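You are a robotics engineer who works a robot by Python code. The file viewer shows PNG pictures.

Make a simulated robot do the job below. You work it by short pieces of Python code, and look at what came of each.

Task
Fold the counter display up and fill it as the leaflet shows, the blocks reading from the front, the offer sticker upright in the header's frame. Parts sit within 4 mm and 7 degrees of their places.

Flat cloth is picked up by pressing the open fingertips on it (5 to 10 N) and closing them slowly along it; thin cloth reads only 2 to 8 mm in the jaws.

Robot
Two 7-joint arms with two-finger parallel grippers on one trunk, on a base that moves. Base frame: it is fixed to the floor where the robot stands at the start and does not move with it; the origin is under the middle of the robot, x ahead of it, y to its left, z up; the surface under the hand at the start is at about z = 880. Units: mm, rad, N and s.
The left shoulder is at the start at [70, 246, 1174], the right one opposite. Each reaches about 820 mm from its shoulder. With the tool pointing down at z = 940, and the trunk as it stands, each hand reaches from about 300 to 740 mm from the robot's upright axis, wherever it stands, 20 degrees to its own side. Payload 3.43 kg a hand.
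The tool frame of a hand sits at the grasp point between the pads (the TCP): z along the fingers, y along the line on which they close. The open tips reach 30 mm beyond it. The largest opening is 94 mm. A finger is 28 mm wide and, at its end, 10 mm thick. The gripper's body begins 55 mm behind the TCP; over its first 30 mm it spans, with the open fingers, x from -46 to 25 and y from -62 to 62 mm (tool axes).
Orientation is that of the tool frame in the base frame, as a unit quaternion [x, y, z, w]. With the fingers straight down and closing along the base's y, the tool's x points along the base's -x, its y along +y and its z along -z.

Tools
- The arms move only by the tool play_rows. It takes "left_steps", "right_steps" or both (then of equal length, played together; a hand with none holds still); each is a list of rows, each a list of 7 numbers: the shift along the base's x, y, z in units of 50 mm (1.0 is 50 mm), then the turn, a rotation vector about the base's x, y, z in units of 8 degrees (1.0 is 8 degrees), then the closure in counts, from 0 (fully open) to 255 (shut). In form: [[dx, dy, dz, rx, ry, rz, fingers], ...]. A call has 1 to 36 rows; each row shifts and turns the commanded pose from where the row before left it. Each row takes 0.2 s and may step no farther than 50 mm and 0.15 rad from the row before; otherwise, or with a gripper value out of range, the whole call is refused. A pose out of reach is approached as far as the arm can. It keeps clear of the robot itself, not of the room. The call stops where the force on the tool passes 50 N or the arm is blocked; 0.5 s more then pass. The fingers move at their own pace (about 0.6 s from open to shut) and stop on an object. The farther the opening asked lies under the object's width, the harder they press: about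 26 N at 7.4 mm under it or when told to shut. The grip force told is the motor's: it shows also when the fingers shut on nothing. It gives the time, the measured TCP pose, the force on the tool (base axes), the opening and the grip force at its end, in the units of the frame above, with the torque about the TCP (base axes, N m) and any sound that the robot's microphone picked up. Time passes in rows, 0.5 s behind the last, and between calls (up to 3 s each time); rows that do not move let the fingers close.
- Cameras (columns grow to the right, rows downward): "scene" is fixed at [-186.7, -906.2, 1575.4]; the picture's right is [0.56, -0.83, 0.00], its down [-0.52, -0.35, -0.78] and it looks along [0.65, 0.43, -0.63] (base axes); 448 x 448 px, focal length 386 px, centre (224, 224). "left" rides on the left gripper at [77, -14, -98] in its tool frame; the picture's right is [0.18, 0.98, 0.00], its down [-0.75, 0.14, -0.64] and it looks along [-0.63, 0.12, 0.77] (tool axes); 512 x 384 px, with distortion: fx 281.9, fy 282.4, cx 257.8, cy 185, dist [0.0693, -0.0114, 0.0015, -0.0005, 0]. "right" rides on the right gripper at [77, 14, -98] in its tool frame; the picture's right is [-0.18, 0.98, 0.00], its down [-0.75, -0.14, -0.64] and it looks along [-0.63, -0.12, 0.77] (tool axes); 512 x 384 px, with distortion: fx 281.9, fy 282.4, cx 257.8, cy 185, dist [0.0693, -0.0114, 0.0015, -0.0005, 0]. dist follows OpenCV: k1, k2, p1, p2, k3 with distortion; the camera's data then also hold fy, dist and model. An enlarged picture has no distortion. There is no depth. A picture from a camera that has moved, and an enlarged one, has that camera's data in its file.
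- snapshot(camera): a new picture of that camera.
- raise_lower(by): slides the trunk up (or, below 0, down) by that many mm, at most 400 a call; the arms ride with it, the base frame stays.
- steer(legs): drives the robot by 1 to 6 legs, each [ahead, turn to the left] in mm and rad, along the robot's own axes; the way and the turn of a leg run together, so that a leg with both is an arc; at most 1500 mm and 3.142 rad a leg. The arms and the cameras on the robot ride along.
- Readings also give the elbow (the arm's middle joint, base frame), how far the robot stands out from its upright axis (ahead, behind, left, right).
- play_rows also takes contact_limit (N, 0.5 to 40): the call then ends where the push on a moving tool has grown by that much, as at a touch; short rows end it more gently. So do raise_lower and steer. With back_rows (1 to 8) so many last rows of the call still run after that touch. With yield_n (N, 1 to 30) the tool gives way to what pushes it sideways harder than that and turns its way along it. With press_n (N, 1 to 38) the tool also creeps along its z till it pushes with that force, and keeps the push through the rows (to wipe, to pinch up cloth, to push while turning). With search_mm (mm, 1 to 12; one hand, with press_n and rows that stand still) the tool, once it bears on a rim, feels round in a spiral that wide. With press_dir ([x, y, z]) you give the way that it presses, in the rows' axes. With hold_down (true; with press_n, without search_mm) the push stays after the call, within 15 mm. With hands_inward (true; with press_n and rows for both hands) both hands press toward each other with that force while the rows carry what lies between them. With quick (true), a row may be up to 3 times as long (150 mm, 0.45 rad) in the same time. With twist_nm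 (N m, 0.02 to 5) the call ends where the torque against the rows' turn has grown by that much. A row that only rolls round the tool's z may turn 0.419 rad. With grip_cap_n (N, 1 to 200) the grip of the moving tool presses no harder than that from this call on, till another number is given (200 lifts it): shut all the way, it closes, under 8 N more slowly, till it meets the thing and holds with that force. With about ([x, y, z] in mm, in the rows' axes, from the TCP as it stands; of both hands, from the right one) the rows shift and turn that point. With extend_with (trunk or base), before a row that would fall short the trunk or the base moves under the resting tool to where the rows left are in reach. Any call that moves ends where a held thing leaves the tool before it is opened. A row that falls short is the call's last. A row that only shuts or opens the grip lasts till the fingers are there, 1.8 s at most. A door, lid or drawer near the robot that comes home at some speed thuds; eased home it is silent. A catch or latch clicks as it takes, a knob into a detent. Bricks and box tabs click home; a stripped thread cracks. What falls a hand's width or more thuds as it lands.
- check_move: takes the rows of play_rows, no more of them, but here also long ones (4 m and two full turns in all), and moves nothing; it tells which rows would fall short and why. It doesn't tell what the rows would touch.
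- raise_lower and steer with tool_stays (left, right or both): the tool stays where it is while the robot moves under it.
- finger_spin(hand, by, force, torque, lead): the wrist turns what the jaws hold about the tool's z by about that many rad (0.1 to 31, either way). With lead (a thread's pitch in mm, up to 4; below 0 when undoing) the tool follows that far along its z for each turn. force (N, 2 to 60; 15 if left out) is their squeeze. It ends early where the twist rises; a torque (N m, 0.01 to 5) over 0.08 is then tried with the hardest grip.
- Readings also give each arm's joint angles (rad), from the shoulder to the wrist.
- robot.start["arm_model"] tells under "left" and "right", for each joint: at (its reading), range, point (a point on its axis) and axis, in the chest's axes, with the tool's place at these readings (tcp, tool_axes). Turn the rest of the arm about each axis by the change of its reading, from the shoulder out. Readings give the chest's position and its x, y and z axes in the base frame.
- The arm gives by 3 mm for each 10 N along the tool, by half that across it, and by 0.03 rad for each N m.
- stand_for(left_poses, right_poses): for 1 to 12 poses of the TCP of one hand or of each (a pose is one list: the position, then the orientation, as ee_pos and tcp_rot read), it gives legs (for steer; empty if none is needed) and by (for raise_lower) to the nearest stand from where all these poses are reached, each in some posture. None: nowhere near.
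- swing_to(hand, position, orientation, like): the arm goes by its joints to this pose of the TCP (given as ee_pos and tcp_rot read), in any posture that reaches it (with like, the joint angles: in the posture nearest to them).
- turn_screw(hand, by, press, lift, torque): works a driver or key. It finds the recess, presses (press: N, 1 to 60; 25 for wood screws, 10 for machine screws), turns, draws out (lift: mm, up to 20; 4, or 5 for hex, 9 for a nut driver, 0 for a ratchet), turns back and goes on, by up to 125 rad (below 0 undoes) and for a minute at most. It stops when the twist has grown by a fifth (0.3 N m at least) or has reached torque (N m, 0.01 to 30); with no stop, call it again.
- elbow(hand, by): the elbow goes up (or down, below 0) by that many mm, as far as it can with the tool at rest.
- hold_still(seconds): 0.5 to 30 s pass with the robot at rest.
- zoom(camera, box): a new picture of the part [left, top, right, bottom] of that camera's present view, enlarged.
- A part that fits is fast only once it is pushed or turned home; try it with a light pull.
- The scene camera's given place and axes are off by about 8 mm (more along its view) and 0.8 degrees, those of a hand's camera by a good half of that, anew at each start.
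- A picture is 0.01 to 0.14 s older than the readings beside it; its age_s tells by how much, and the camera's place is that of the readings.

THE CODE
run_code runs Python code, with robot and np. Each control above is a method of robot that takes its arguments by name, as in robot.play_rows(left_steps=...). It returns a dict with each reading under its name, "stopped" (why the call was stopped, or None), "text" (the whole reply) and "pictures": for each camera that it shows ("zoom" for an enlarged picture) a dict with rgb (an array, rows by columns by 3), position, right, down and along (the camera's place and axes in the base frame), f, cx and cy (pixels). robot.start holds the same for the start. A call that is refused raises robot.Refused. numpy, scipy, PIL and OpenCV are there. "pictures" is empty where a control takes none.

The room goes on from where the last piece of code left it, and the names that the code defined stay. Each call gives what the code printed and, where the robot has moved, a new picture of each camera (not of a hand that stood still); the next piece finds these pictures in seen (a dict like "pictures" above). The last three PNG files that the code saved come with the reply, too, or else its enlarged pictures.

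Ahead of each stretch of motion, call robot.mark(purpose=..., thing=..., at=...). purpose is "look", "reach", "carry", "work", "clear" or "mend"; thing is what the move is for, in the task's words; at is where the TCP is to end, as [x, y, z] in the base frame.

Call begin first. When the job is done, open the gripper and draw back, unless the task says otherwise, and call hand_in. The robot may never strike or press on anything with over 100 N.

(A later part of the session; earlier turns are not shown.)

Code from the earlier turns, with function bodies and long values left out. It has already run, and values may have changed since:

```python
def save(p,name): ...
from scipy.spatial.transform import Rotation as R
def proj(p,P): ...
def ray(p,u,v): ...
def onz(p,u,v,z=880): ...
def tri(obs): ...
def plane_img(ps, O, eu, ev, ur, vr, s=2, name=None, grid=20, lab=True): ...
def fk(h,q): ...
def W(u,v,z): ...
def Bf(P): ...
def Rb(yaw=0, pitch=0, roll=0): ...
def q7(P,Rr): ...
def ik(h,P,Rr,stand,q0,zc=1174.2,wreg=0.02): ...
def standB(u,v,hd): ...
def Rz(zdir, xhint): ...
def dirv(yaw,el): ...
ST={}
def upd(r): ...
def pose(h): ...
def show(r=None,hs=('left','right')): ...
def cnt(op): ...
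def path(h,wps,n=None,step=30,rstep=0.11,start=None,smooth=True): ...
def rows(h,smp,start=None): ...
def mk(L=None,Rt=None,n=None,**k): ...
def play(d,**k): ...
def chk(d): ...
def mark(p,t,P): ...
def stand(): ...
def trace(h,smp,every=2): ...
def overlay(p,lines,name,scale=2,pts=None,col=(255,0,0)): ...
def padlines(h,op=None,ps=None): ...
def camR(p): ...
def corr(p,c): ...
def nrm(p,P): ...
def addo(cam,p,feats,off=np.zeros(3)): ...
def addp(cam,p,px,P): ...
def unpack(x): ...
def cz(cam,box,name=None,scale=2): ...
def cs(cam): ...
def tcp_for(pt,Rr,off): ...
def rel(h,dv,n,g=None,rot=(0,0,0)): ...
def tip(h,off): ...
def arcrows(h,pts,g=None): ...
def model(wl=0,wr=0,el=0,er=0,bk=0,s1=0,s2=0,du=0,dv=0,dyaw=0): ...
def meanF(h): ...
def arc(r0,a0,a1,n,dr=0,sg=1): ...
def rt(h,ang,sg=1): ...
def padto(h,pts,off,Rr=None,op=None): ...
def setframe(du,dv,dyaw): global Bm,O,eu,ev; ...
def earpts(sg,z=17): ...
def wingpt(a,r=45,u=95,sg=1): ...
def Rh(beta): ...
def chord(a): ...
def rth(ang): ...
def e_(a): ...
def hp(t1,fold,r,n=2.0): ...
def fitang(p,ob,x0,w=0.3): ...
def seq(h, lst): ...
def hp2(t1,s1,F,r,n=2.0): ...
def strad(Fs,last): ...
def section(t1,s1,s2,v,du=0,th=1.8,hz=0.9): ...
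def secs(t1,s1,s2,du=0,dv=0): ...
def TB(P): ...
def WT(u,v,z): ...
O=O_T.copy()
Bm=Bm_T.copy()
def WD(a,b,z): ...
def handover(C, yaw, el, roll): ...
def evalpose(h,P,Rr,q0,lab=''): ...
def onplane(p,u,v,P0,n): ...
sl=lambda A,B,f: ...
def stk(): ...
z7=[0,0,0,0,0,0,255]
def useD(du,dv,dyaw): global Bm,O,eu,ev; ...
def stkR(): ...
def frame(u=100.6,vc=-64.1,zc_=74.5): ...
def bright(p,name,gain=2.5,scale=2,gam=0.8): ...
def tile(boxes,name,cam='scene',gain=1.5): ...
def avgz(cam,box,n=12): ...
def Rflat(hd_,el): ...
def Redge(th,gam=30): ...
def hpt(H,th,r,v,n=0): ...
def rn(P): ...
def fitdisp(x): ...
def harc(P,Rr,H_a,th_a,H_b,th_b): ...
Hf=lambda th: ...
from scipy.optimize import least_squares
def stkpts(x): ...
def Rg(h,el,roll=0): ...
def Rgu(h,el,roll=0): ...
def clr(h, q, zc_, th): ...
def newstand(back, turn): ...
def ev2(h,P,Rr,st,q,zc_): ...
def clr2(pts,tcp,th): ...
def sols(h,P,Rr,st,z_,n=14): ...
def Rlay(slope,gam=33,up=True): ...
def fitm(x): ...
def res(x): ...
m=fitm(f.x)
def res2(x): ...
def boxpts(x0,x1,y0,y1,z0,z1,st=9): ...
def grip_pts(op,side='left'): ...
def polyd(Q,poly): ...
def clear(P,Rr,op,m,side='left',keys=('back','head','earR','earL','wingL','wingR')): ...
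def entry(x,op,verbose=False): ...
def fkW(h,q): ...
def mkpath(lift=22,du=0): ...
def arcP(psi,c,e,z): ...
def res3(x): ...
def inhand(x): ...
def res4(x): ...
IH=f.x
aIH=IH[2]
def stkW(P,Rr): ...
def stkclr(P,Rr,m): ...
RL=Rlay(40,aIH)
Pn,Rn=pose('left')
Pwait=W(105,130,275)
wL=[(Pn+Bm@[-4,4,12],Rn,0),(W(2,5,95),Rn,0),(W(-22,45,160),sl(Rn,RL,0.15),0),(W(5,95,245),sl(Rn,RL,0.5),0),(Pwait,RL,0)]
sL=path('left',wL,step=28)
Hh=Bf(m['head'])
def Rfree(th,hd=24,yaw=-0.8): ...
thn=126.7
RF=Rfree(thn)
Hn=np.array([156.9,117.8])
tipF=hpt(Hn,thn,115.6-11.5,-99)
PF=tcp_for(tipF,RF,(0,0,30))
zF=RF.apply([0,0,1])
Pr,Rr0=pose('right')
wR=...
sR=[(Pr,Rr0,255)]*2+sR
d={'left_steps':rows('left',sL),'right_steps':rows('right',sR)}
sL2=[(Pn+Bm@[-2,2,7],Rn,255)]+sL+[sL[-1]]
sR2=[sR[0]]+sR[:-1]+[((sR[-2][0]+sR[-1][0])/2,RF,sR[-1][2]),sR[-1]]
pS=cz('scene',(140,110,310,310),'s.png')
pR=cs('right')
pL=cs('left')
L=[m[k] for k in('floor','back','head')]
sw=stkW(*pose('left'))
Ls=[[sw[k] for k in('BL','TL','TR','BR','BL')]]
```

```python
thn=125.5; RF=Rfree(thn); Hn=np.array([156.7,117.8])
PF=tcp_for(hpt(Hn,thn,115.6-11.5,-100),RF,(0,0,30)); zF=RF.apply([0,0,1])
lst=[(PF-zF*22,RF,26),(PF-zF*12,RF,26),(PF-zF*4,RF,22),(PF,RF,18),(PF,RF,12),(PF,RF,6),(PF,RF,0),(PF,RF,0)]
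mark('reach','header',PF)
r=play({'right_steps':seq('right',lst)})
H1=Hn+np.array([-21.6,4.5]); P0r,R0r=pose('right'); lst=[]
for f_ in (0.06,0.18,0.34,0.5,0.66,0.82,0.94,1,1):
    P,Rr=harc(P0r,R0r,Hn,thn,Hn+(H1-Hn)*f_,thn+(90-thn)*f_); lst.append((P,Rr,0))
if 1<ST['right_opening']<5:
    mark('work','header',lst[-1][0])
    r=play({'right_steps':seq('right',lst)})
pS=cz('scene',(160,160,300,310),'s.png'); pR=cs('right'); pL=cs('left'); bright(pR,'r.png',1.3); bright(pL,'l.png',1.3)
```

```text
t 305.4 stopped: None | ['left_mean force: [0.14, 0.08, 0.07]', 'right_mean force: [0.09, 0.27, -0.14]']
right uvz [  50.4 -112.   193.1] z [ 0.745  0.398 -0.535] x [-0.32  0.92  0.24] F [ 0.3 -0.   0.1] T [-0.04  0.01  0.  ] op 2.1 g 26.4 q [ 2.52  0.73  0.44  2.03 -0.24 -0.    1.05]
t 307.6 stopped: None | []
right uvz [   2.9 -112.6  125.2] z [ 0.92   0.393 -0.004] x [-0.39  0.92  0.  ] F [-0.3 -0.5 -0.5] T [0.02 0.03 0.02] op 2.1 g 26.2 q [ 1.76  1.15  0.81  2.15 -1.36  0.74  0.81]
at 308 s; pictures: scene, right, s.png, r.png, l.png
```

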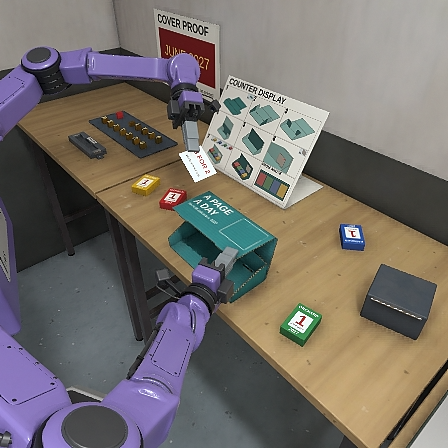

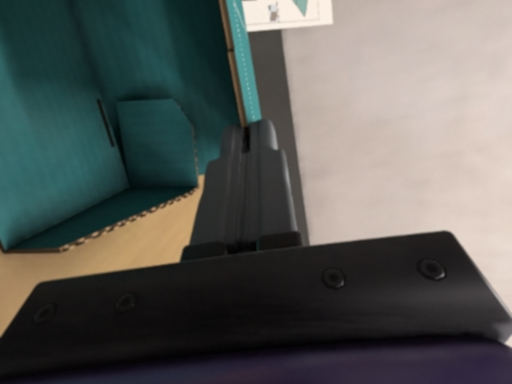

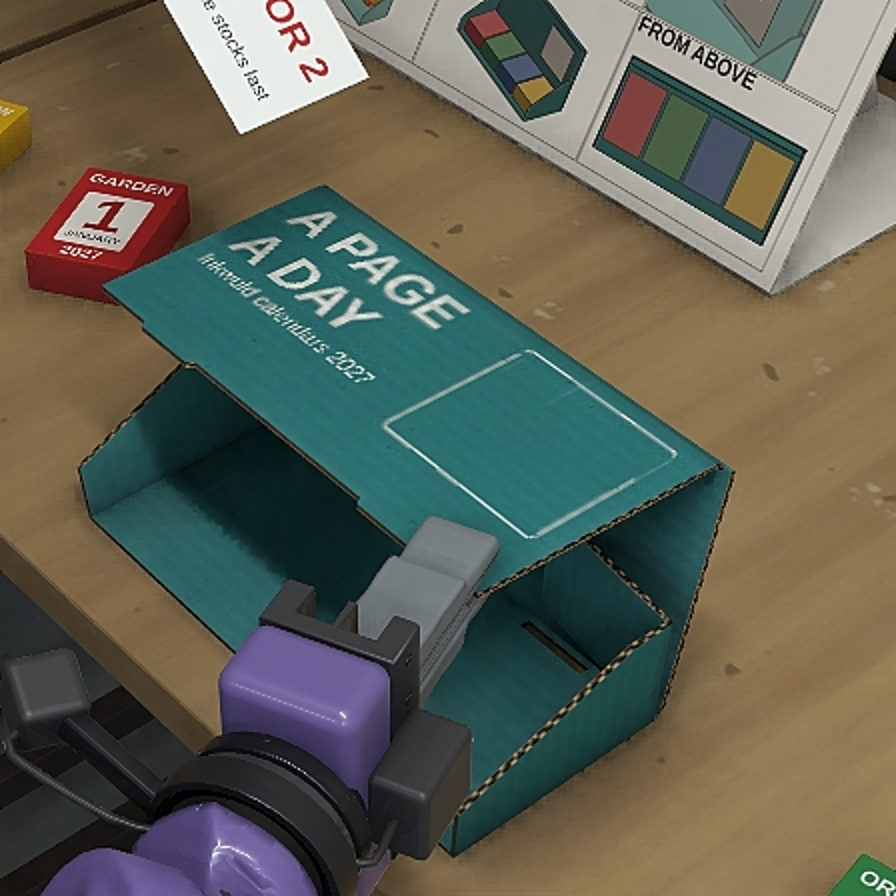

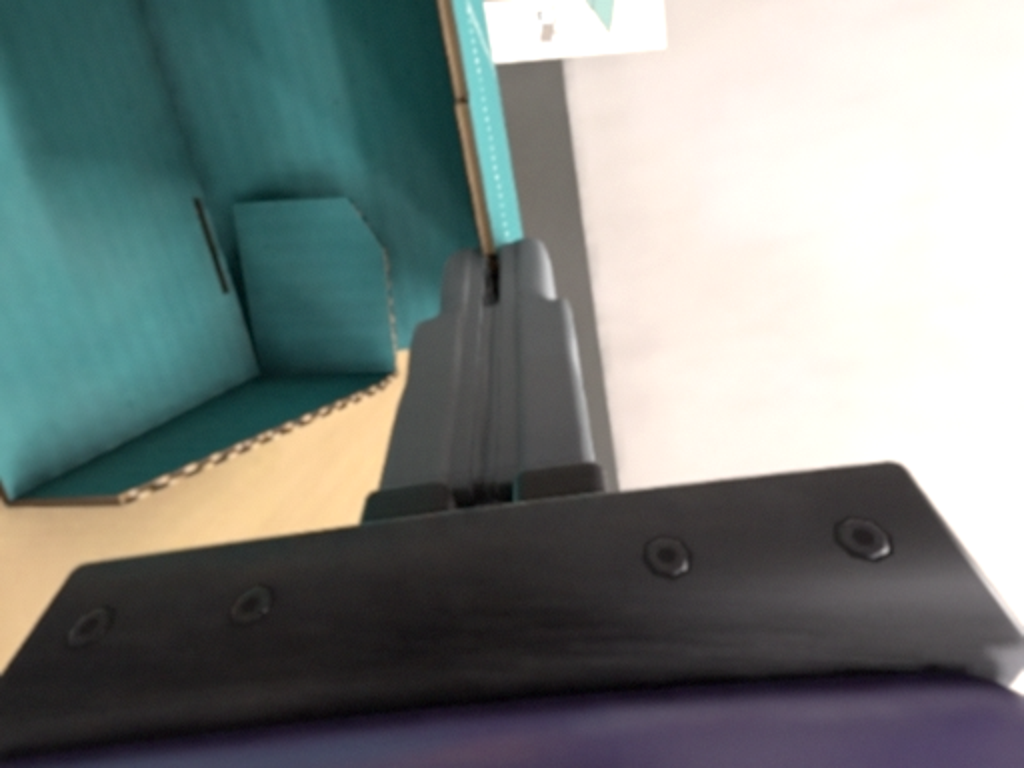

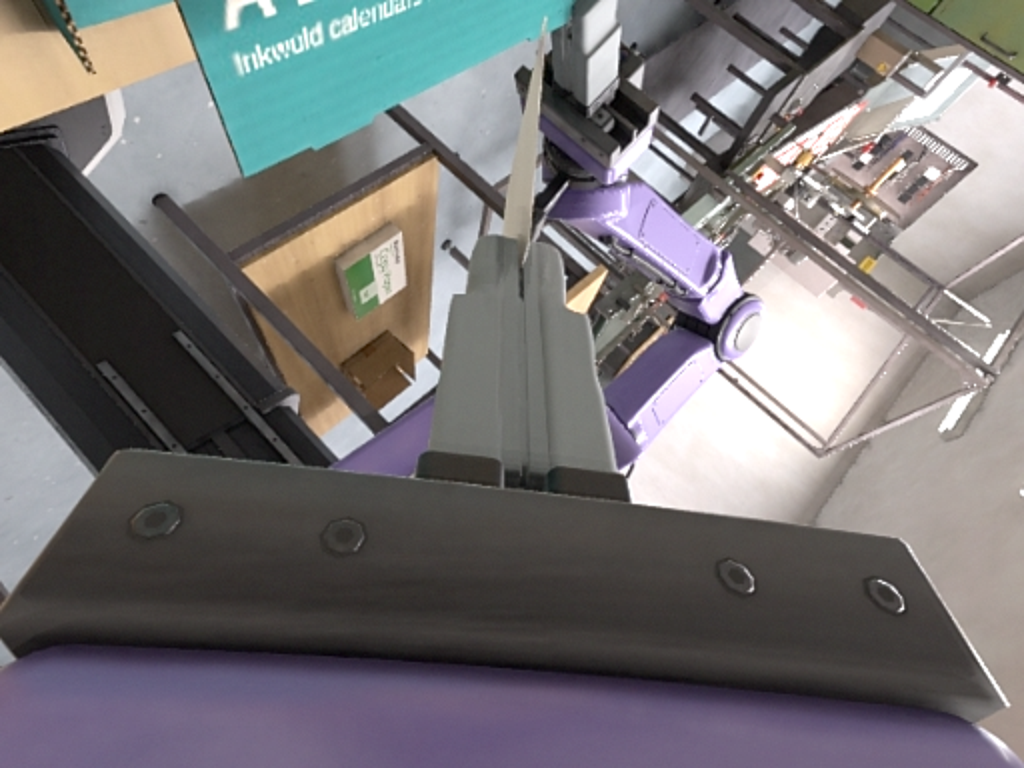

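```python
ob=[(pS,'floor',0,92,518),(pS,'floor',3,452,856),(pS,'floor',2,661,718),(pS,'back',2,733,472),(pS,'head',1,103,287),(pS,'head',0,324,185),(pS,'head',3,722,466),(pS,'head',2,477,596),(pS,'earR',0,667,623),(pS,'wingL',1,80,468),(pS,'wingR',1,455,817)]
def res(x):
    m=fitm(x); r=[]
    for p,k,i,u,v in ob: r+=list(np.cross(m[k][i]-p['position'],ray(p,u/2,v/2)))
    return r+[(x[1]-50)*0.02,(x[8]-86)*0.1]
f=least_squares(res,[77,50,53,4.3,1,-1,85,85,86]); XD=f.x; print(np.round(f.x,1),np.round(np.abs(f.fun).max(),1)); m=fitm(f.x)
print(np.round(Bf(m['head']),1))
pF=cz('scene',(205,200,280,275),'f.png')
show()
for px in((530,350),(677,455),(530,538),(384,427)): print(np.round(Bf(onz(pS,px[0]/2,px[1]/2,O[2]+125.5)),1))
```

```text
[76.3 45.7 57.4  4.9 -4.1 -1.2 84.4 85.2 86. ] 2.5
[[ 139.5  114.7  122.9]
 [  23.8  114.1  124.1]
 [  19.  -122.9  124.1]
 [ 134.5 -128.3  122.9]
 [ 139.5  114.7  122.9]]
left uvz [102.3 129.3 274.6] z [-0.401 -0.699 -0.592] x [ 0.92 -0.31 -0.26] F [-0.4 -0.3 -0.8] T [ 0.02 -0.    0.  ] op 0.0 g 24.2 q [ 2.02  0.66  1.14  1.28  2.4   1.58 -0.01]
right uvz [   2.9 -112.6  125.2] z [ 0.92   0.393 -0.004] x [-0.39  0.92  0.  ] F [-0.3 -0.5 -0.5] T [0.02 0.03 0.02] op 2.1 g 26.2 q [ 1.76  1.15  0.81  2.15 -1.36  0.74  0.81]
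[126.7 -32.4 125.5]
[ 124.7 -115.6  125.5]
[  51.1 -113.2  125.5]
[ 51.6 -31.  125.5]
at 308 s; pictures: f.png
```

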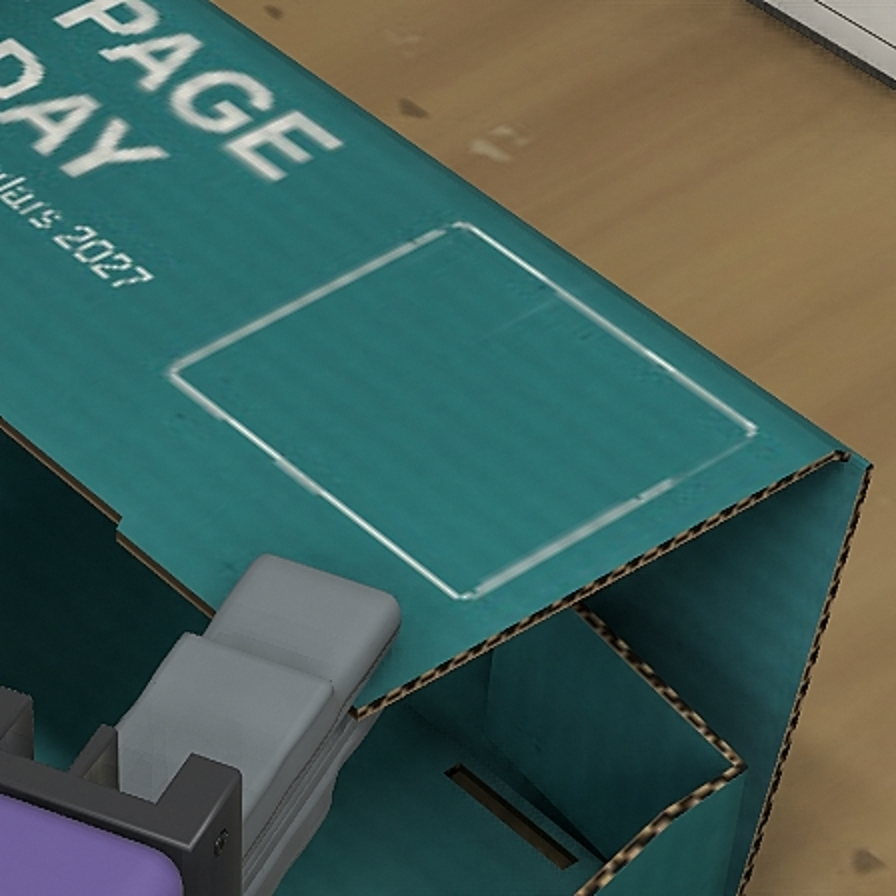

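```python
ZH=125.4
FC=np.array([Bf(onz(pF,a/2,b/2,O[2]+ZH)) for a,b in((459,222),(759,432),(462,600),(169,375))]); print(np.round(FC,1))
fc=FC.mean(0); e_r=(FC[1]+FC[2]-FC[0]-FC[3]); e_t=(FC[0]+FC[1]-FC[2]-FC[3]); yawF=np.degrees((np.arctan2(e_r[0],-e_r[1])+np.arctan2(e_t[1],e_t[0]))/2); print(fc,yawF)
def layPose(edge,phi,yaw):
    Rr=R.from_euler('z',yaw,degrees=True)*Rlay(phi,aIH); s=inhand(IH)
    return W(*edge)-Rr.apply((s['TR']+s['BR'])/2),Rr
edge=fc+38*np.array([np.sin(np.radians(yawF)),-np.cos(np.radians(yawF)),0]); print(edge)
Ph,Rh_=layPose(edge+[0,0,6],42,yawF); print(np.round(Bf(Ph),1))
sL=path('left',[(Ph+Bm@[0,35,40],Rh_,0),(Ph+Bm@[0,3,8],Rh_,0)],step=26)+[(Ph+Bm@[0,0.5,2],Rh_,255),(Ph,Rh_,255),(Ph,Rh_,255)]
for P,Rr,g in sL[-5:]: print(np.round(Bf(P)),[(float(a),b) for a,b in clear(P,Rr,0,m).values()],stkclr(P,Rr,m))
d={'left_steps':rows('left',sL)}; c=chk(d)
if 'every row' in c['text']:
    mark('carry','offer sticker',Ph); r=play(d)
pF=cz('scene',(205,190,285,270),'f.png'); pR=cs('right'); pL=cs('left')
sw=stkW(*pose('left')); Ls=[[sw[k] for k in('BL','TL','TR','BR','BL')],[W(*c_) for c_ in FC[[0,1,2,3,0]]]]
overlay(pF,Ls,'f.png'); overlay(pR,Ls,'r.png'); overlay(pL,Ls,'l.png')
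```

```text
[[ 126.4  -31.8  125.4]
 [ 125.2 -115.7  125.4]
 [  50.8 -113.3  125.4]
 [  51.7  -30.4  125.4]]
[ 88.51841429 -72.81071588 125.4       ] -1.0915980733488415
[  87.79448283 -110.8038195   125.4       ]
[103.3 -41.4 194.2]
[103. -23. 221.] [(66.6, 'head'), (78.3, 'head')] (32.9, 'head')
[103. -38. 202.] [(48.0, 'head'), (60.0, 'head')] (14.3, 'head')
[103. -41. 196.] [(42.0, 'head'), (54.1, 'head')] (8.3, 'head')
[103. -41. 194.] [(40.0, 'head'), (52.2, 'head')] (6.3, 'head')
[103. -41. 194.] [(40.0, 'head'), (52.2, 'head')] (6.3, 'head')
11 rows: every row is in reach
t 310.3 stopped: None | []
left uvz [104.6 -41.  194.6] z [-0.413 -0.677 -0.609] x [ 0.91 -0.31 -0.27] F [0.3 0.5 0. ] T [-0.01 -0.04  0.02] op 0.0 g 24.6 q [1.76 0.13 1.2  0.79 2.44 1.48 0.02]
at 310 s; pictures: scene, left, f.png, r.png, l.png
```

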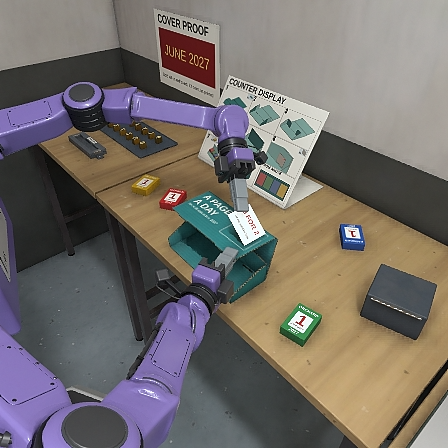

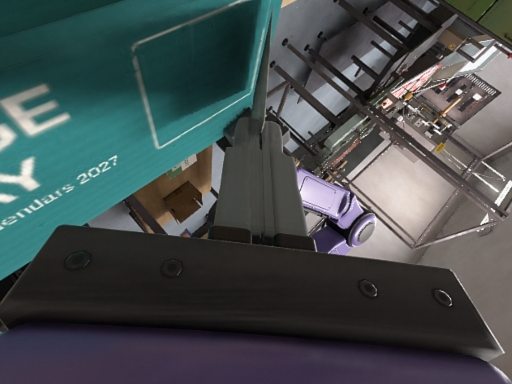

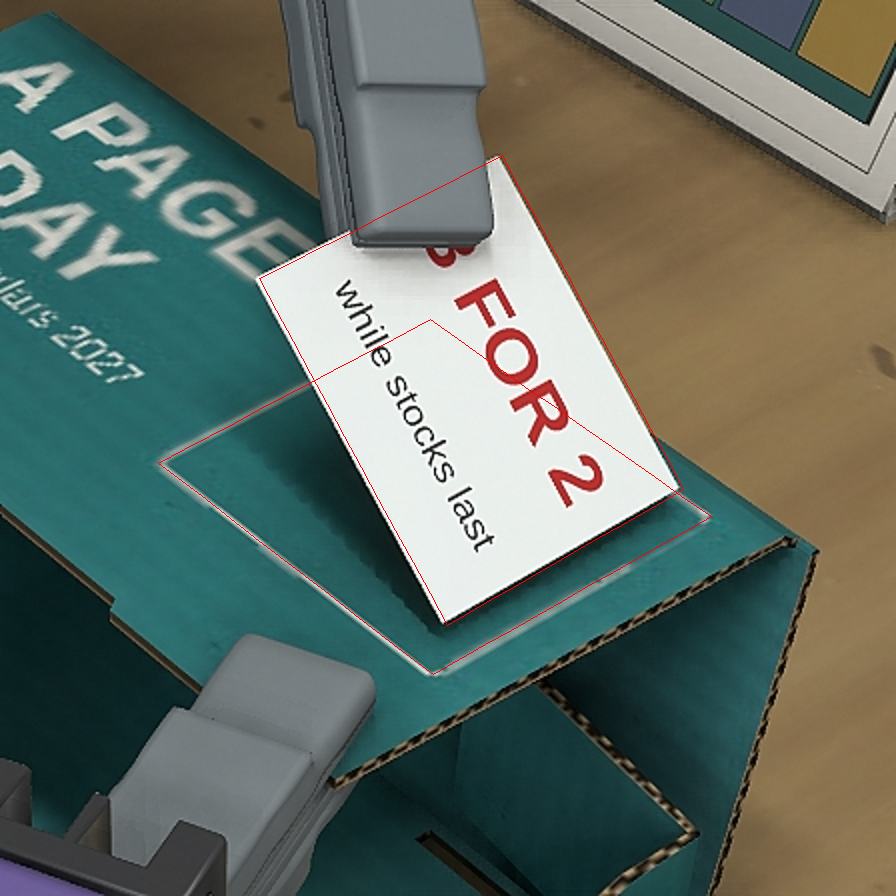

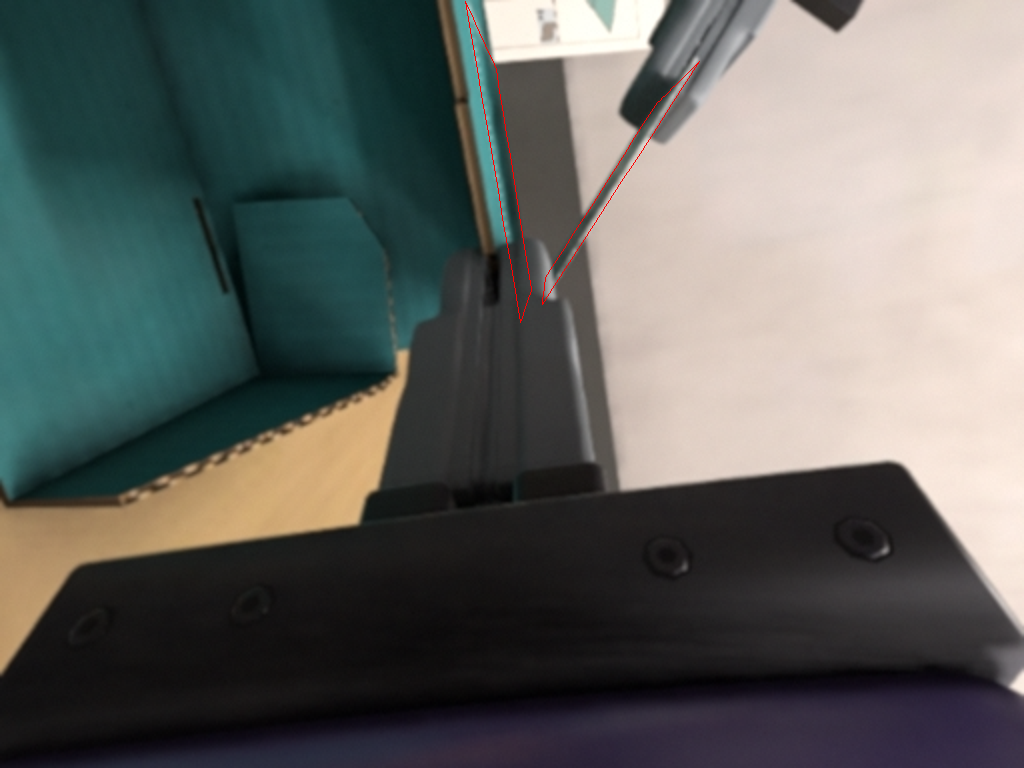

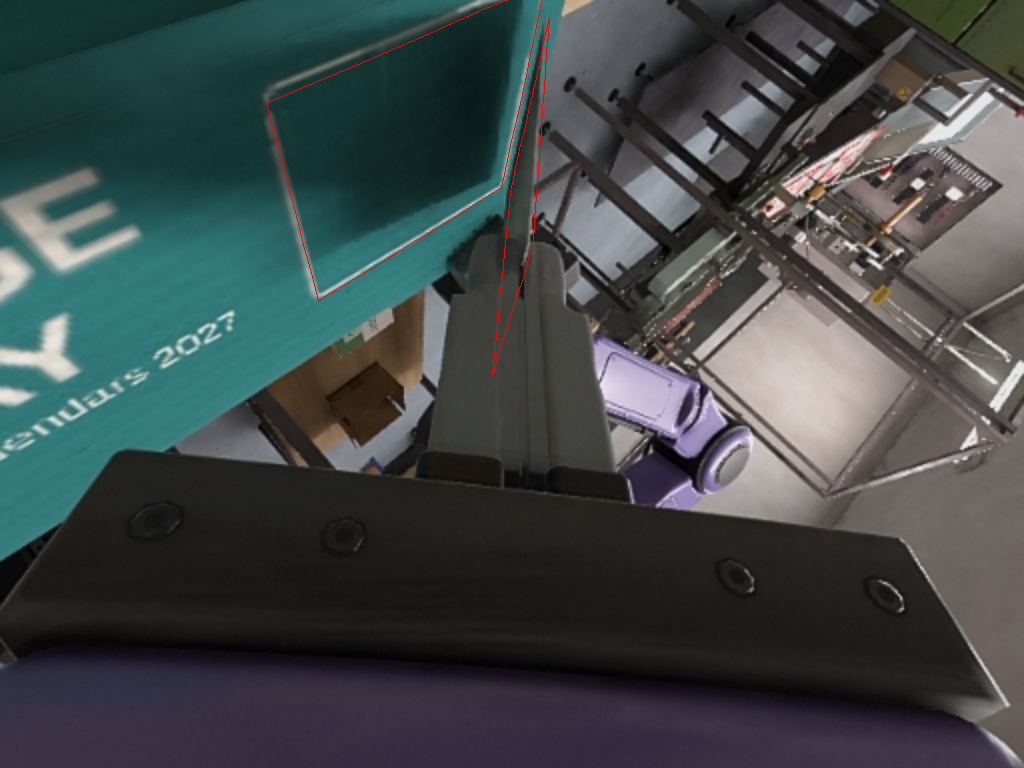

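```python
pF0=pF
for nm,a,b in(('BL',(159,463),(318,297)),('BR',(433,675),(501,187))):
    X,e=tri([(pF,a[0]/2,a[1]/2),(pL,b[0]/2,b[1]/2)]); print(nm,np.round(Bf(X),1),e)
print('TL from left',np.round(Bf(onz(pL,265/2,97/2,O[2]+ZH)),1))
sw=stkW(*pose('left')); print({k:np.round(Bf(v),1) for k,v in sw.items()})
```

```text
BL [ 52.4 -30.5 124.9] [np.float64(0.5), np.float64(0.5)]
BR [  51.  -113.2  125. ] [np.float64(0.1), np.float64(0.1)]
TL from left [127.8 -31.8 125.4]
{'BL': array([ 58.2, -53.5, 182.8]), 'TL': array([122.2, -54.6, 182.7]), 'TR': array([ 121.1, -111.3,  132.1]), 'BR': array([  57.1, -110.2,  132.2])}
at 310 s; pictures: none, as the robot has not moved
```

```python
ZH=125.1
Pn,Rn=pose('left'); dv=np.array([-0.8,0.3,-6.5])
mark('carry','offer sticker',Pn+Bm@dv)
r=play({'left_steps':rel('left',dv*0.7,2)+rel('left',dv*0.3,2)+[z7]*3})
pF=cz('scene',(205,190,285,270),'f.png'); pR=cs('right'); pL=cz('left',(120,0,320,150),'l.png')
sw=stkW(*pose('left')); print({k:np.round(Bf(v),1) for k,v in sw.items()})
```

```text
t 311.8 stopped: None | ['left_mean force: [0.91, -0.22, 0.88]', 'right_mean force: [-0.7, 0.0, 0.12]']
left uvz [103.9 -41.9 186.6] z [-0.414 -0.678 -0.608] x [ 0.91 -0.32 -0.27] F [0.1 0.3 1.1] T [-0.07  0.    0.02] op 0.0 g 24.5 q [1.74 0.14 1.2  0.81 2.44 1.46 0.02]
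{'BL': array([ 57.5, -54.4, 174.9]), 'TL': array([121.5, -55.6, 174.7]), 'TR': array([ 120.4, -112.4,  124.3]), 'BR': array([  56.4, -111.2,  124.4])}
at 312 s; pictures: scene, left, f.png, l.png
```

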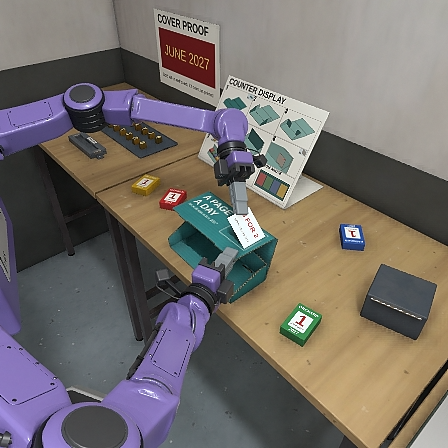

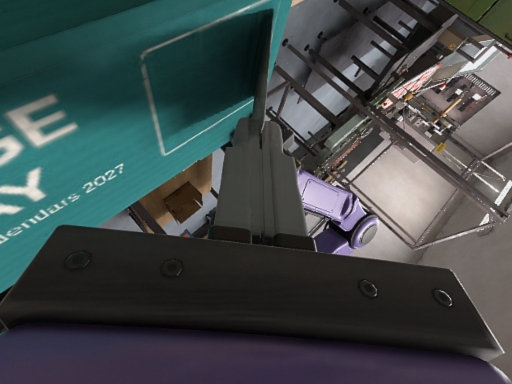

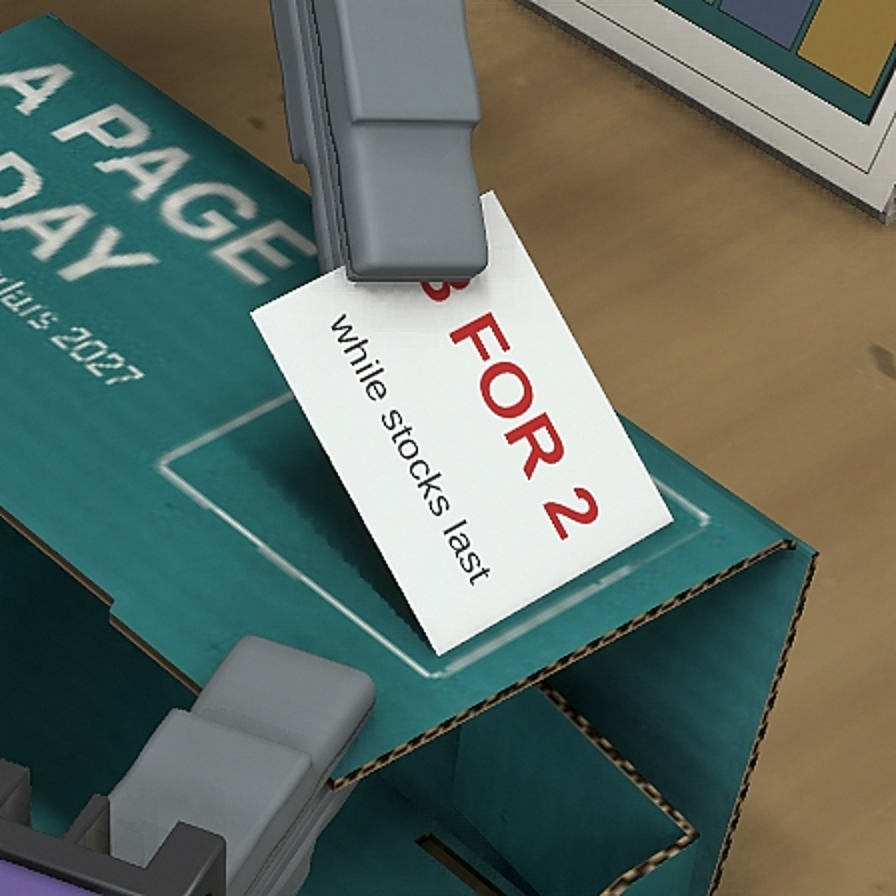

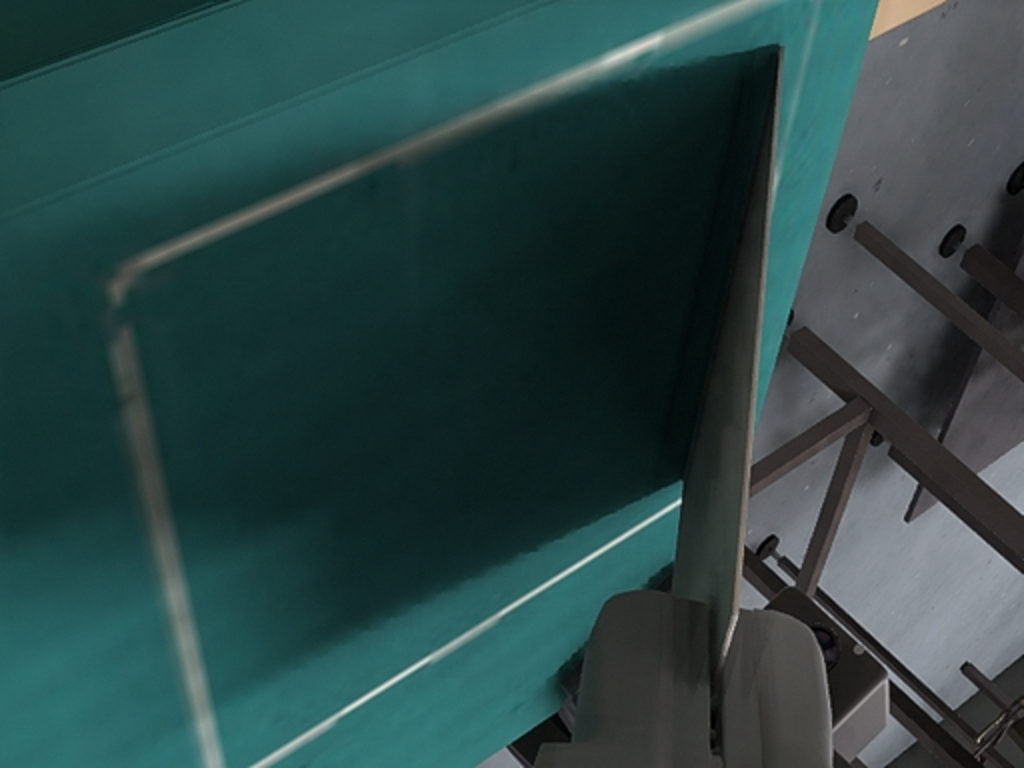

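```python
z_=O[2]+124.5
g=lambda a,b: Bf(onz(pF,a/2,b/2,z_))
print('frame TR,BR,BL',np.round([g(711,520),g(434,678),g(159,466)],1)); print('stk TR,BR',np.round([g(674,520),g(439,656)],1))
print(ST['heard'] if 'heard' in ST else None)
```

```text
frame TR,BR,BL [[ 125.2 -115.6  124.5]
 [  50.9 -113.5  124.5]
 [  52.   -30.3  124.5]]
stk TR,BR [[ 119.6 -110.8  124.5]
 [  56.  -109.5  124.5]]
click, click
at 312 s; pictures: none, as the robot has not moved
```

```python
Pn,Rn=pose('left'); sw=stkW(Pn,Rn); Eref=(sw['TR']+sw['BR'])/2; Eref[2]=O[2]+125.0
eup=sw['TR']-sw['BR']; eup[2]=0; eup/=np.linalg.norm(eup); elf=np.cross([0,0,1],eup)
C0=Pn+Rn.apply([14,0,30]); cu=(C0-Eref)@eup; ph0=np.degrees(np.arccos(abs(Rn.apply([0,1,0])[2]))); print(cu,ph0,(C0-Eref)@elf,(C0-Eref)[2], np.round(Bm.T@Rn.apply([0,1,0]),2))
def lowpose(fs,fp,d,op,da=0,dh=0):
    Rr=R.from_rotvec(eup*np.radians(fp-ph0))*Rn; s_,p_=np.radians([fs,fp])
    C=Eref+eup*cu+elf*(76*np.cos(s_)-d*np.cos(p_)+da)+np.array([0,0,76*np.sin(s_)-d*np.sin(p_)+dh])
    return C-Rr.apply([14,-op/2,30]),Rr
K=np.array([(41.2,ph0,15.5,0),(40,41.8,15,4),(37.5,42.5,14.3,8),(33.5,44,13.3,12),(29,45.5,12.3,16),(24,47,11.3,20),(19,48.5,10.3,20),(15.5,49.5,9.5,20),(13,50,9,20)])
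print(np.round(Bf(lowpose(*K[0])[0]),1),np.round(Bf(Pn),1))
lst=[]
for i in range(1,len(K)):
    lst+=[lowpose(*(K[i-1]+K[i])/2)+(K[i-1][3] if i>1 else 4,),lowpose(*K[i])+(K[i][3],)]
lst+=[lst[-1]]
print([np.round(Bf(x[0]),1).tolist() for x in lst[1::2]]); print(clear(lst[-1][0],lst[-1][1],20,m))
d={'left_steps':seq('left',lst)}; c=chk(d)
```

```text
15.070042379135636 41.58446776033125 45.41893788557656 39.63255121117311 [-0.01 -0.66  0.75]
[103.9 -41.7 186.7] [103.9 -41.9 186.6]
[[103.9, -41.7, 187.4], [104.0, -40.6, 186.9], [104.0, -38.6, 185.0], [104.0, -36.7, 182.3], [104.1, -35.1, 178.7], [104.1, -32.6, 173.4], [104.1, -31.1, 169.7], [104.2, -30.2, 167.0]]
{'F': (np.float64(4.2), 'head'), 'B': (np.float64(35.9), 'head')}
17 rows: every row is in reach
at 312 s; pictures: scene
```

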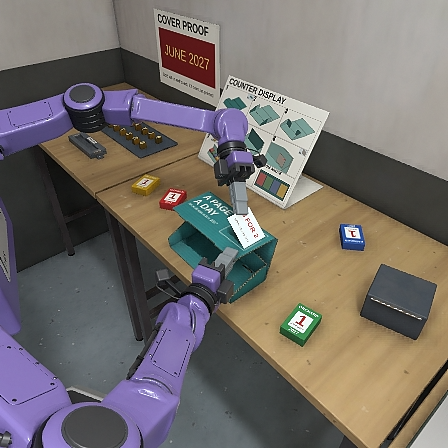

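```python
mark('carry','offer sticker',lst[-1][0])
r=play(d)
pF=cz('scene',(205,190,285,270),'f.png'); pR=cz('right',(200,0,360,160),'r.png'); pL=cz('left',(120,0,340,180),'l.png')
```

```text
t 315.5 stopped: None | []
left uvz [105.3 -29.1 166.9] z [-0.413 -0.579 -0.703] x [ 0.91 -0.27 -0.31] F [-0.4  0.4 -0.2] T [0.   0.   0.03] op 20.0 g 0.0 q [1.76 0.09 1.12 0.76 2.36 1.55 0.06]
at 316 s; pictures: scene, left, f.png, r.png, l.png
```

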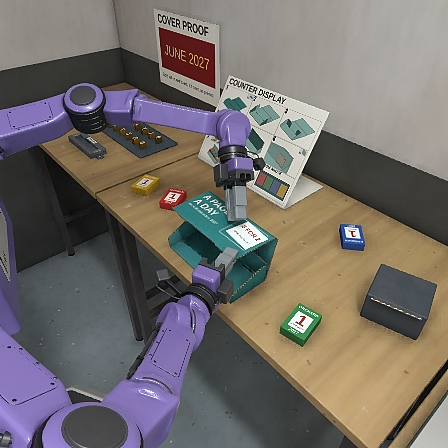

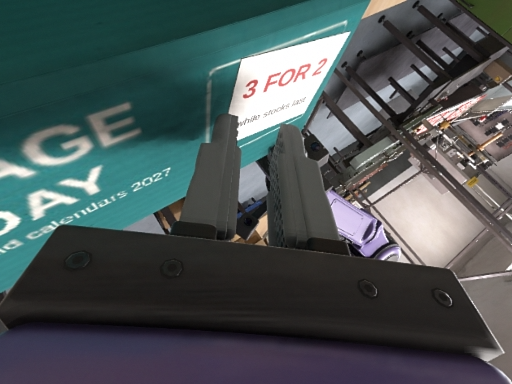

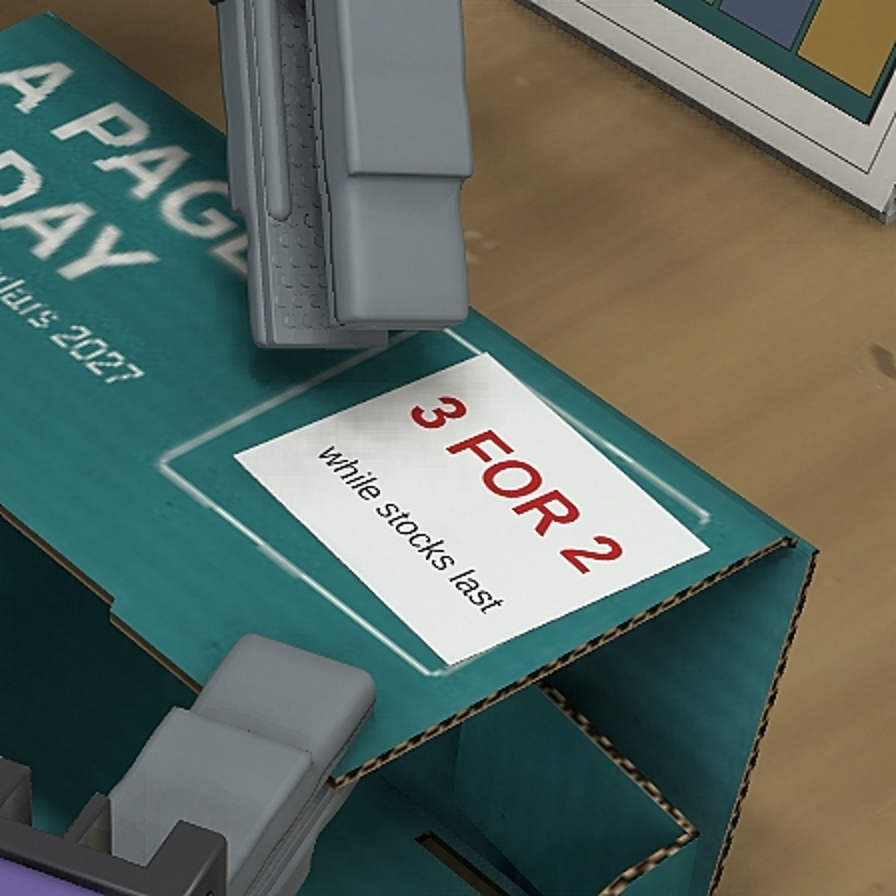

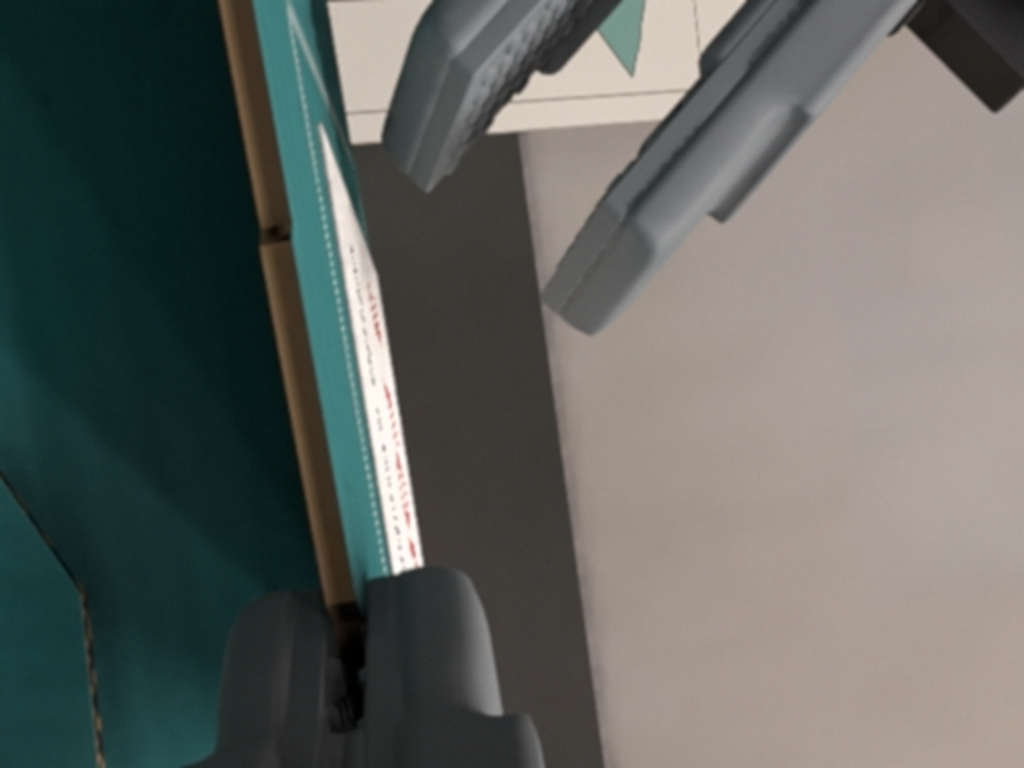

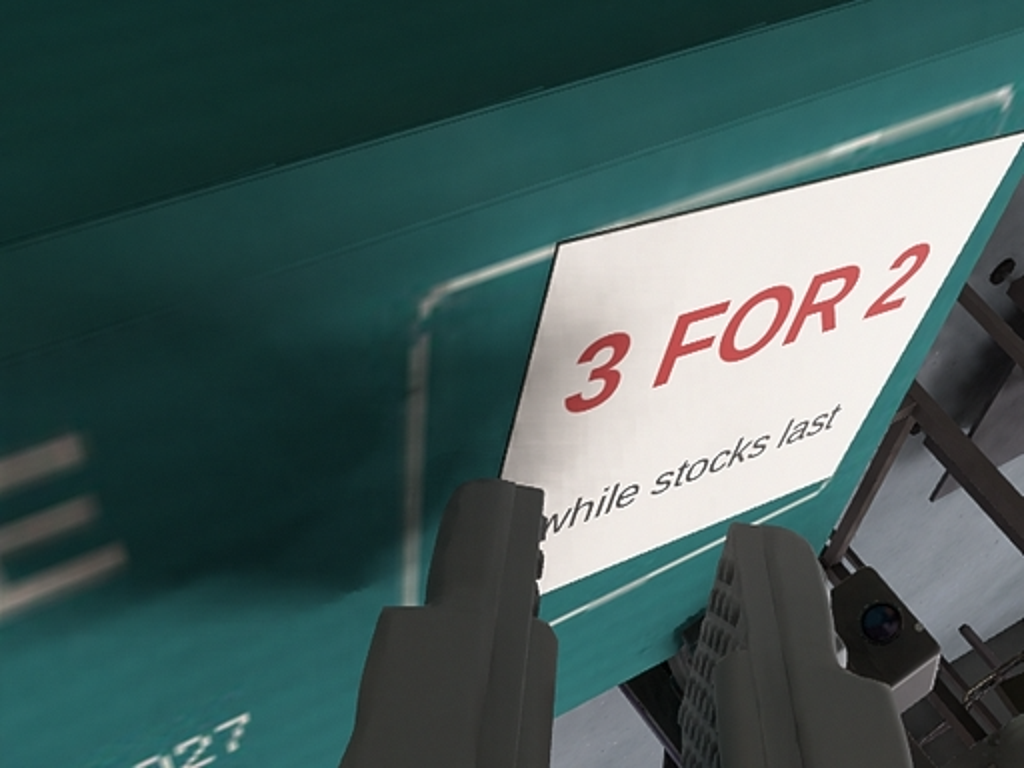

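```python
def meas(p,S,F,z=125.1):
    g=lambda a,dz=0: Bf(onz(p,a[0]/2,a[1]/2,O[2]+z+dz))
    S_=np.array([g(a,0.5) for a in S]); F_=np.array([g(a) for a in F])
    def ca(Q):
        er=Q[1]+Q[2]-Q[0]-Q[3]; et=Q[0]+Q[1]-Q[2]-Q[3]
        return Q.mean(0)[:2],np.degrees((np.arctan2(er[0],-er[1])+np.arctan2(et[1],et[0]))/2)
    (cs_,ys),(cf,yf)=ca(S_),ca(F_)
    print('sticker',np.round(S_[:,:2],1).tolist(),np.round(cs_,1),round(ys,1)); print('frame',np.round(cf,1),round(yf,1),'offset',np.round(cs_-cf,1),round(ys-yf,1)); return S_,F_,cs_,ys,cf,yf
MS=meas(pF,[(485,352),(709,549),(449,666),(233,456)],[(431,320),(711,519),(434,676),(159,465)])
print(r['text'])
```

```text
sticker [[127.4, -47.5], [117.5, -122.4], [54.6, -113.7], [64.7, -38.7]] [ 91.1 -80.6] -7.8
frame [ 88.6 -72.9] -1.1 offset [ 2.5 -7.7] -6.6
time_s: 315.5
left_ee_pos: [416.6, -530.4, 1047.5]
left_tcp_rot: [0.902, -0.196, -0.24, 0.302]
left_wrist_force: [-0.3, 0.5, -0.2]
left_wrist_torque: [0.0, 0.0, 0.03]
left_opening: 20.0
left_gripper_force: 0.0
left_joint angles: [1.763, 0.089, 1.121, 0.756, 2.363, 1.553, 0.061]
left_elbow: [350.4, -154.0, 1217.5]
right_ee_pos: [295.7, -584.3, 1005.5]
right_tcp_rot: [0.466, 0.533, 0.533, 0.464]
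right_wrist_force: [0.3, 0.4, -0.1]
right_wrist_torque: [0.04, 0.01, -0.01]
right_opening: 2.1
right_gripper_force: 25.8
right_joint angles: [1.765, 1.154, 0.808, 2.157, -1.363, 0.74, 0.805]
right_elbow: [-154.0, -727.8, 1179.0]
left joints allow a turn about the tool's z of: [3.142, -2.967]
trunk travel left (down, up): [-754.0, 86.0]
robot x, y, heading: [-82.3, -190.4, -0.524]
stands out: [727.0, 272.0, 324.0, 579.0]
chest position: [-81.1, -189.2, 1173.6]
chest axes: [[0.8644, -0.5029, -0.0002], [0.5029, 0.8644, 0.0002], [0.0001, -0.0002, 1.0]]
stops so far: 1, the hardest at 67 N
at 316 s; pictures: none, as the robot has not moved
```

```python
def Rv(yaw,pitch=0,roll=0): return R.from_euler('z',yaw,degrees=True)*R.from_rotvec(Bm@np.radians([roll,pitch,0]))*Rz((0,0,-1),(1,0,0))
cs_,ys,cf,yf=MS[2:]
RV=Rv(ys); Pn,Rn=pose('left')
Pc=tcp_for((cs_[0],cs_[1]-0.3,125.1+5),RV,(0,0,30))
sL=path('left',[(Pn+Bm@[0,-4,14],sl(Rn,RV,0.08),24),(Pc+Bm@[4,14,28],sl(Rn,RV,0.65),66),(Pc+Bm@[0,0,9],RV,82)],step=20)+[(Pc+Bm@[0,0,3],RV,cnt(82)),(Pc,RV,cnt(82)),(Pc,RV,cnt(82))]
for P,Rr,g_ in sL: print(np.round(Bf(P)),[(float(a),b) for a,b in clear(P,Rr,94*(1-g_/255),m).values()])
d={'left_steps':rows('left',sL)}; c=chk(d)
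```

```text
[105. -34. 182.] [(16.8, 'head'), (57.4, 'head')]
[104. -41. 185.] [(17.7, 'head'), (68.4, 'head')]
[101. -50. 187.] [(18.6, 'head'), (78.5, 'head')]
[ 98. -58. 188.] [(20.0, 'head'), (87.8, 'head')]
[ 96. -65. 188.] [(21.9, 'head'), (96.4, 'head')]
[ 94. -71. 186.] [(22.9, 'head'), (102.4, 'head')]
[ 92. -76. 179.] [(19.6, 'head'), (102.6, 'head')]
[ 91. -81. 169.] [(14.2, 'head'), (98.8, 'head')]
[ 91. -81. 163.] [(8.2, 'head'), (92.8, 'head')]
[ 91. -81. 160.] [(5.2, 'head'), (89.8, 'head')]
[ 91. -81. 160.] [(5.2, 'head'), (89.8, 'head')]
11 rows: left hand would fall short: row 7, 8 (row 7: joint 2 at its end (1 is at the shoulder); short by 8.0 mm and 0.087 rad; no clear posture reaches the last pose from here; it does with the base 100.0 mm ahead and 0.0 to the left; it does with the tool turned by [-0.209, -0.489, 0.0] rad about the base axes; with extend_with the robot looks for a place from which the rows are in reach)
at 316 s; pictures: scene
```

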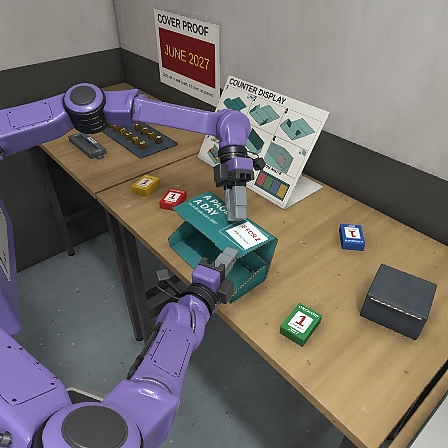

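```python
x0,y0,t0=stand(); zc0=ST['chest position'][2]
tasks={'Lcage':('left',Pc,RV),'Rhold':('right',)+pose('right'),'Rfloor':('right',W(-6,-97,24),Rflat(28,30)),'Lseat':('left',W(105,-3,63),Rh(0)),
'Lyel':('left',W(112,398,30),Rv(22+90)),'Lplace':('left',W(45,-95,32),Rv(90)),'Rgreen':('right',W(71,-280,30),Rv(11-90)),'Rplace':('right',W(45,27,32),Rv(-90))}
print(np.round(Bm.T@Rh(0).as_matrix(),2))
for back,turn in((-100,-0.15),(-110,-0.22),(-120,-0.1)):
    st=newstand(back,turn); print('==',back,turn,np.round(Bf([st[0],st[1],880])))
    for k,(h,P,Rr) in tasks.items():
        s=sols(h,P,Rr,st,zc0,5); print(k,[('%.2f'%m_,np.round(q,1).tolist()) for m_,q,p in s[:1]])
```

```text
[[-0.  1.  0.]
 [ 1.  0.  0.]
 [ 0.  0. -1.]]
== -100 -0.15 [-370.  137.   -1.]
Lcage [('0.62', [1.7, 0.2, 1.6, 1.4, -0.8, -2.0, -1.0])]
Rhold [('0.15', [1.4, 1.2, 1.1, 2.4, 2.2, -0.7, -2.3])]
Rfloor [('0.21', [1.5, 1.1, 1.1, 2.3, -0.2, 0.5, -0.3])]
Lseat [('0.46', [2.3, 0.1, 0.6, 1.7, -0.4, -1.0, -0.0])]
Lyel [('0.30', [2.6, 0.2, -0.5, 2.2, 0.3, -0.4, -1.4])]
Lplace [('0.52', [1.7, 0.1, 1.2, 1.5, -1.0, -1.5, 0.6])]
Rgreen [('0.94', [1.9, 0.5, 0.8, 1.5, -0.8, -1.3, -1.1])]
Rplace [('0.52', [1.7, 0.1, 1.3, 1.6, 1.2, 1.5, 2.2])]
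== -110 -0.22 [-362.  130.   -1.]
Lcage [('0.74', [1.9, 0.3, 1.4, 1.6, 1.3, 1.8, 1.0])]
Rhold [('0.17', [2.0, 0.7, 0.5, 2.3, 2.4, -1.1, -1.9])]
Rfloor [('0.24', [1.4, 1.0, 1.1, 2.3, -0.1, 0.5, -0.4])]
Lseat [('0.71', [2.0, 0.5, 1.0, 1.8, -0.9, -1.4, 0.4])]
Lyel [('0.24', [1.7, 2.0, 1.2, 2.3, 0.8, 1.7, 2.2])]
Lplace [('0.59', [1.8, 0.2, 1.1, 1.6, -0.9, -1.4, 0.6])]
Rgreen [('1.00', [1.5, 0.6, 1.5, 1.4, -1.1, -1.7, -0.9])]
Rplace [('0.38', [1.8, -0.0, 1.2, 1.6, -0.9, -1.4, -0.2])]
== -120 -0.1 [-350.  133.   -1.]
Lcage [('0.56', [1.8, 0.2, 1.5, 1.4, -0.8, -1.9, -1.1])]
Rhold [('0.06', [1.1, 1.3, 1.3, 2.5, 2.1, -0.6, -2.3])]
Rfloor [('0.12', [2.1, 0.6, 0.3, 2.4, 2.7, -0.9, -2.0])]
Lseat [('0.82', [1.6, 0.4, 1.5, 1.7, -1.0, -1.8, 0.6])]
Lyel [('0.26', [2.3, 1.9, 0.7, 2.3, 0.7, 1.9, 2.1])]
Lplace [('0.37', [1.3, 0.1, 1.7, 1.5, 0.6, 2.0, 2.6])]
Rgreen [('0.90', [2.0, 0.7, 0.8, 1.6, 1.6, 1.3, 1.4])]
Rplace [('0.63', [1.1, 0.2, 1.8, 1.7, 0.3, 2.2, 1.8])]
at 316 s; pictures: none, as the robot has not moved
```

```python
mark('mend','offer sticker',Pc)
r=play({'left_steps':rows('left',sL[:4])})
r=upd(robot.steer(legs=[[85,-0.2]],tool_stays='both')); print(r['stopped'],ST['robot x, y, heading']); show()
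pF=cz('scene',(205,190,285,270),'f.png'); pL=cs('left'); bright(pL,'l.png',1.0)
```

```text
t 316.8 stopped: None | []
left uvz [ 99.1 -57.1 188.7] z [-0.224 -0.317 -0.922] x [ 0.97 -0.18 -0.17] F [ 0.  -0.4 -0.6] T [ 0.01 -0.04  0.02] op 53.9 g 0.0 q [ 1.88 -0.17  0.96  0.57  2.17  1.69  0.17]
None [-15.0, -238.6, -0.729]
left uvz [ 98.5 -58.2 190.4] z [-0.225 -0.316 -0.922] x [ 0.97 -0.19 -0.17] F [-0.3  0.  -0.5] T [ 0.01  0.   -0.01] op 53.9 g 0.1 q [2.24 0.4  0.89 1.56 2.24 1.22 0.66]
right uvz [   3.1 -112.3  124.3] z [ 0.92   0.392 -0.005] x [-0.39  0.92  0.01] F [-0.1  0.7 -0.2] T [-0.02  0.03 -0.04] op 2.1 g 26.4 q [ 1.73  0.96  0.83  2.27 -1.3   0.82  0.65]
at 320 s; pictures: scene, left, f.png, l.png
```

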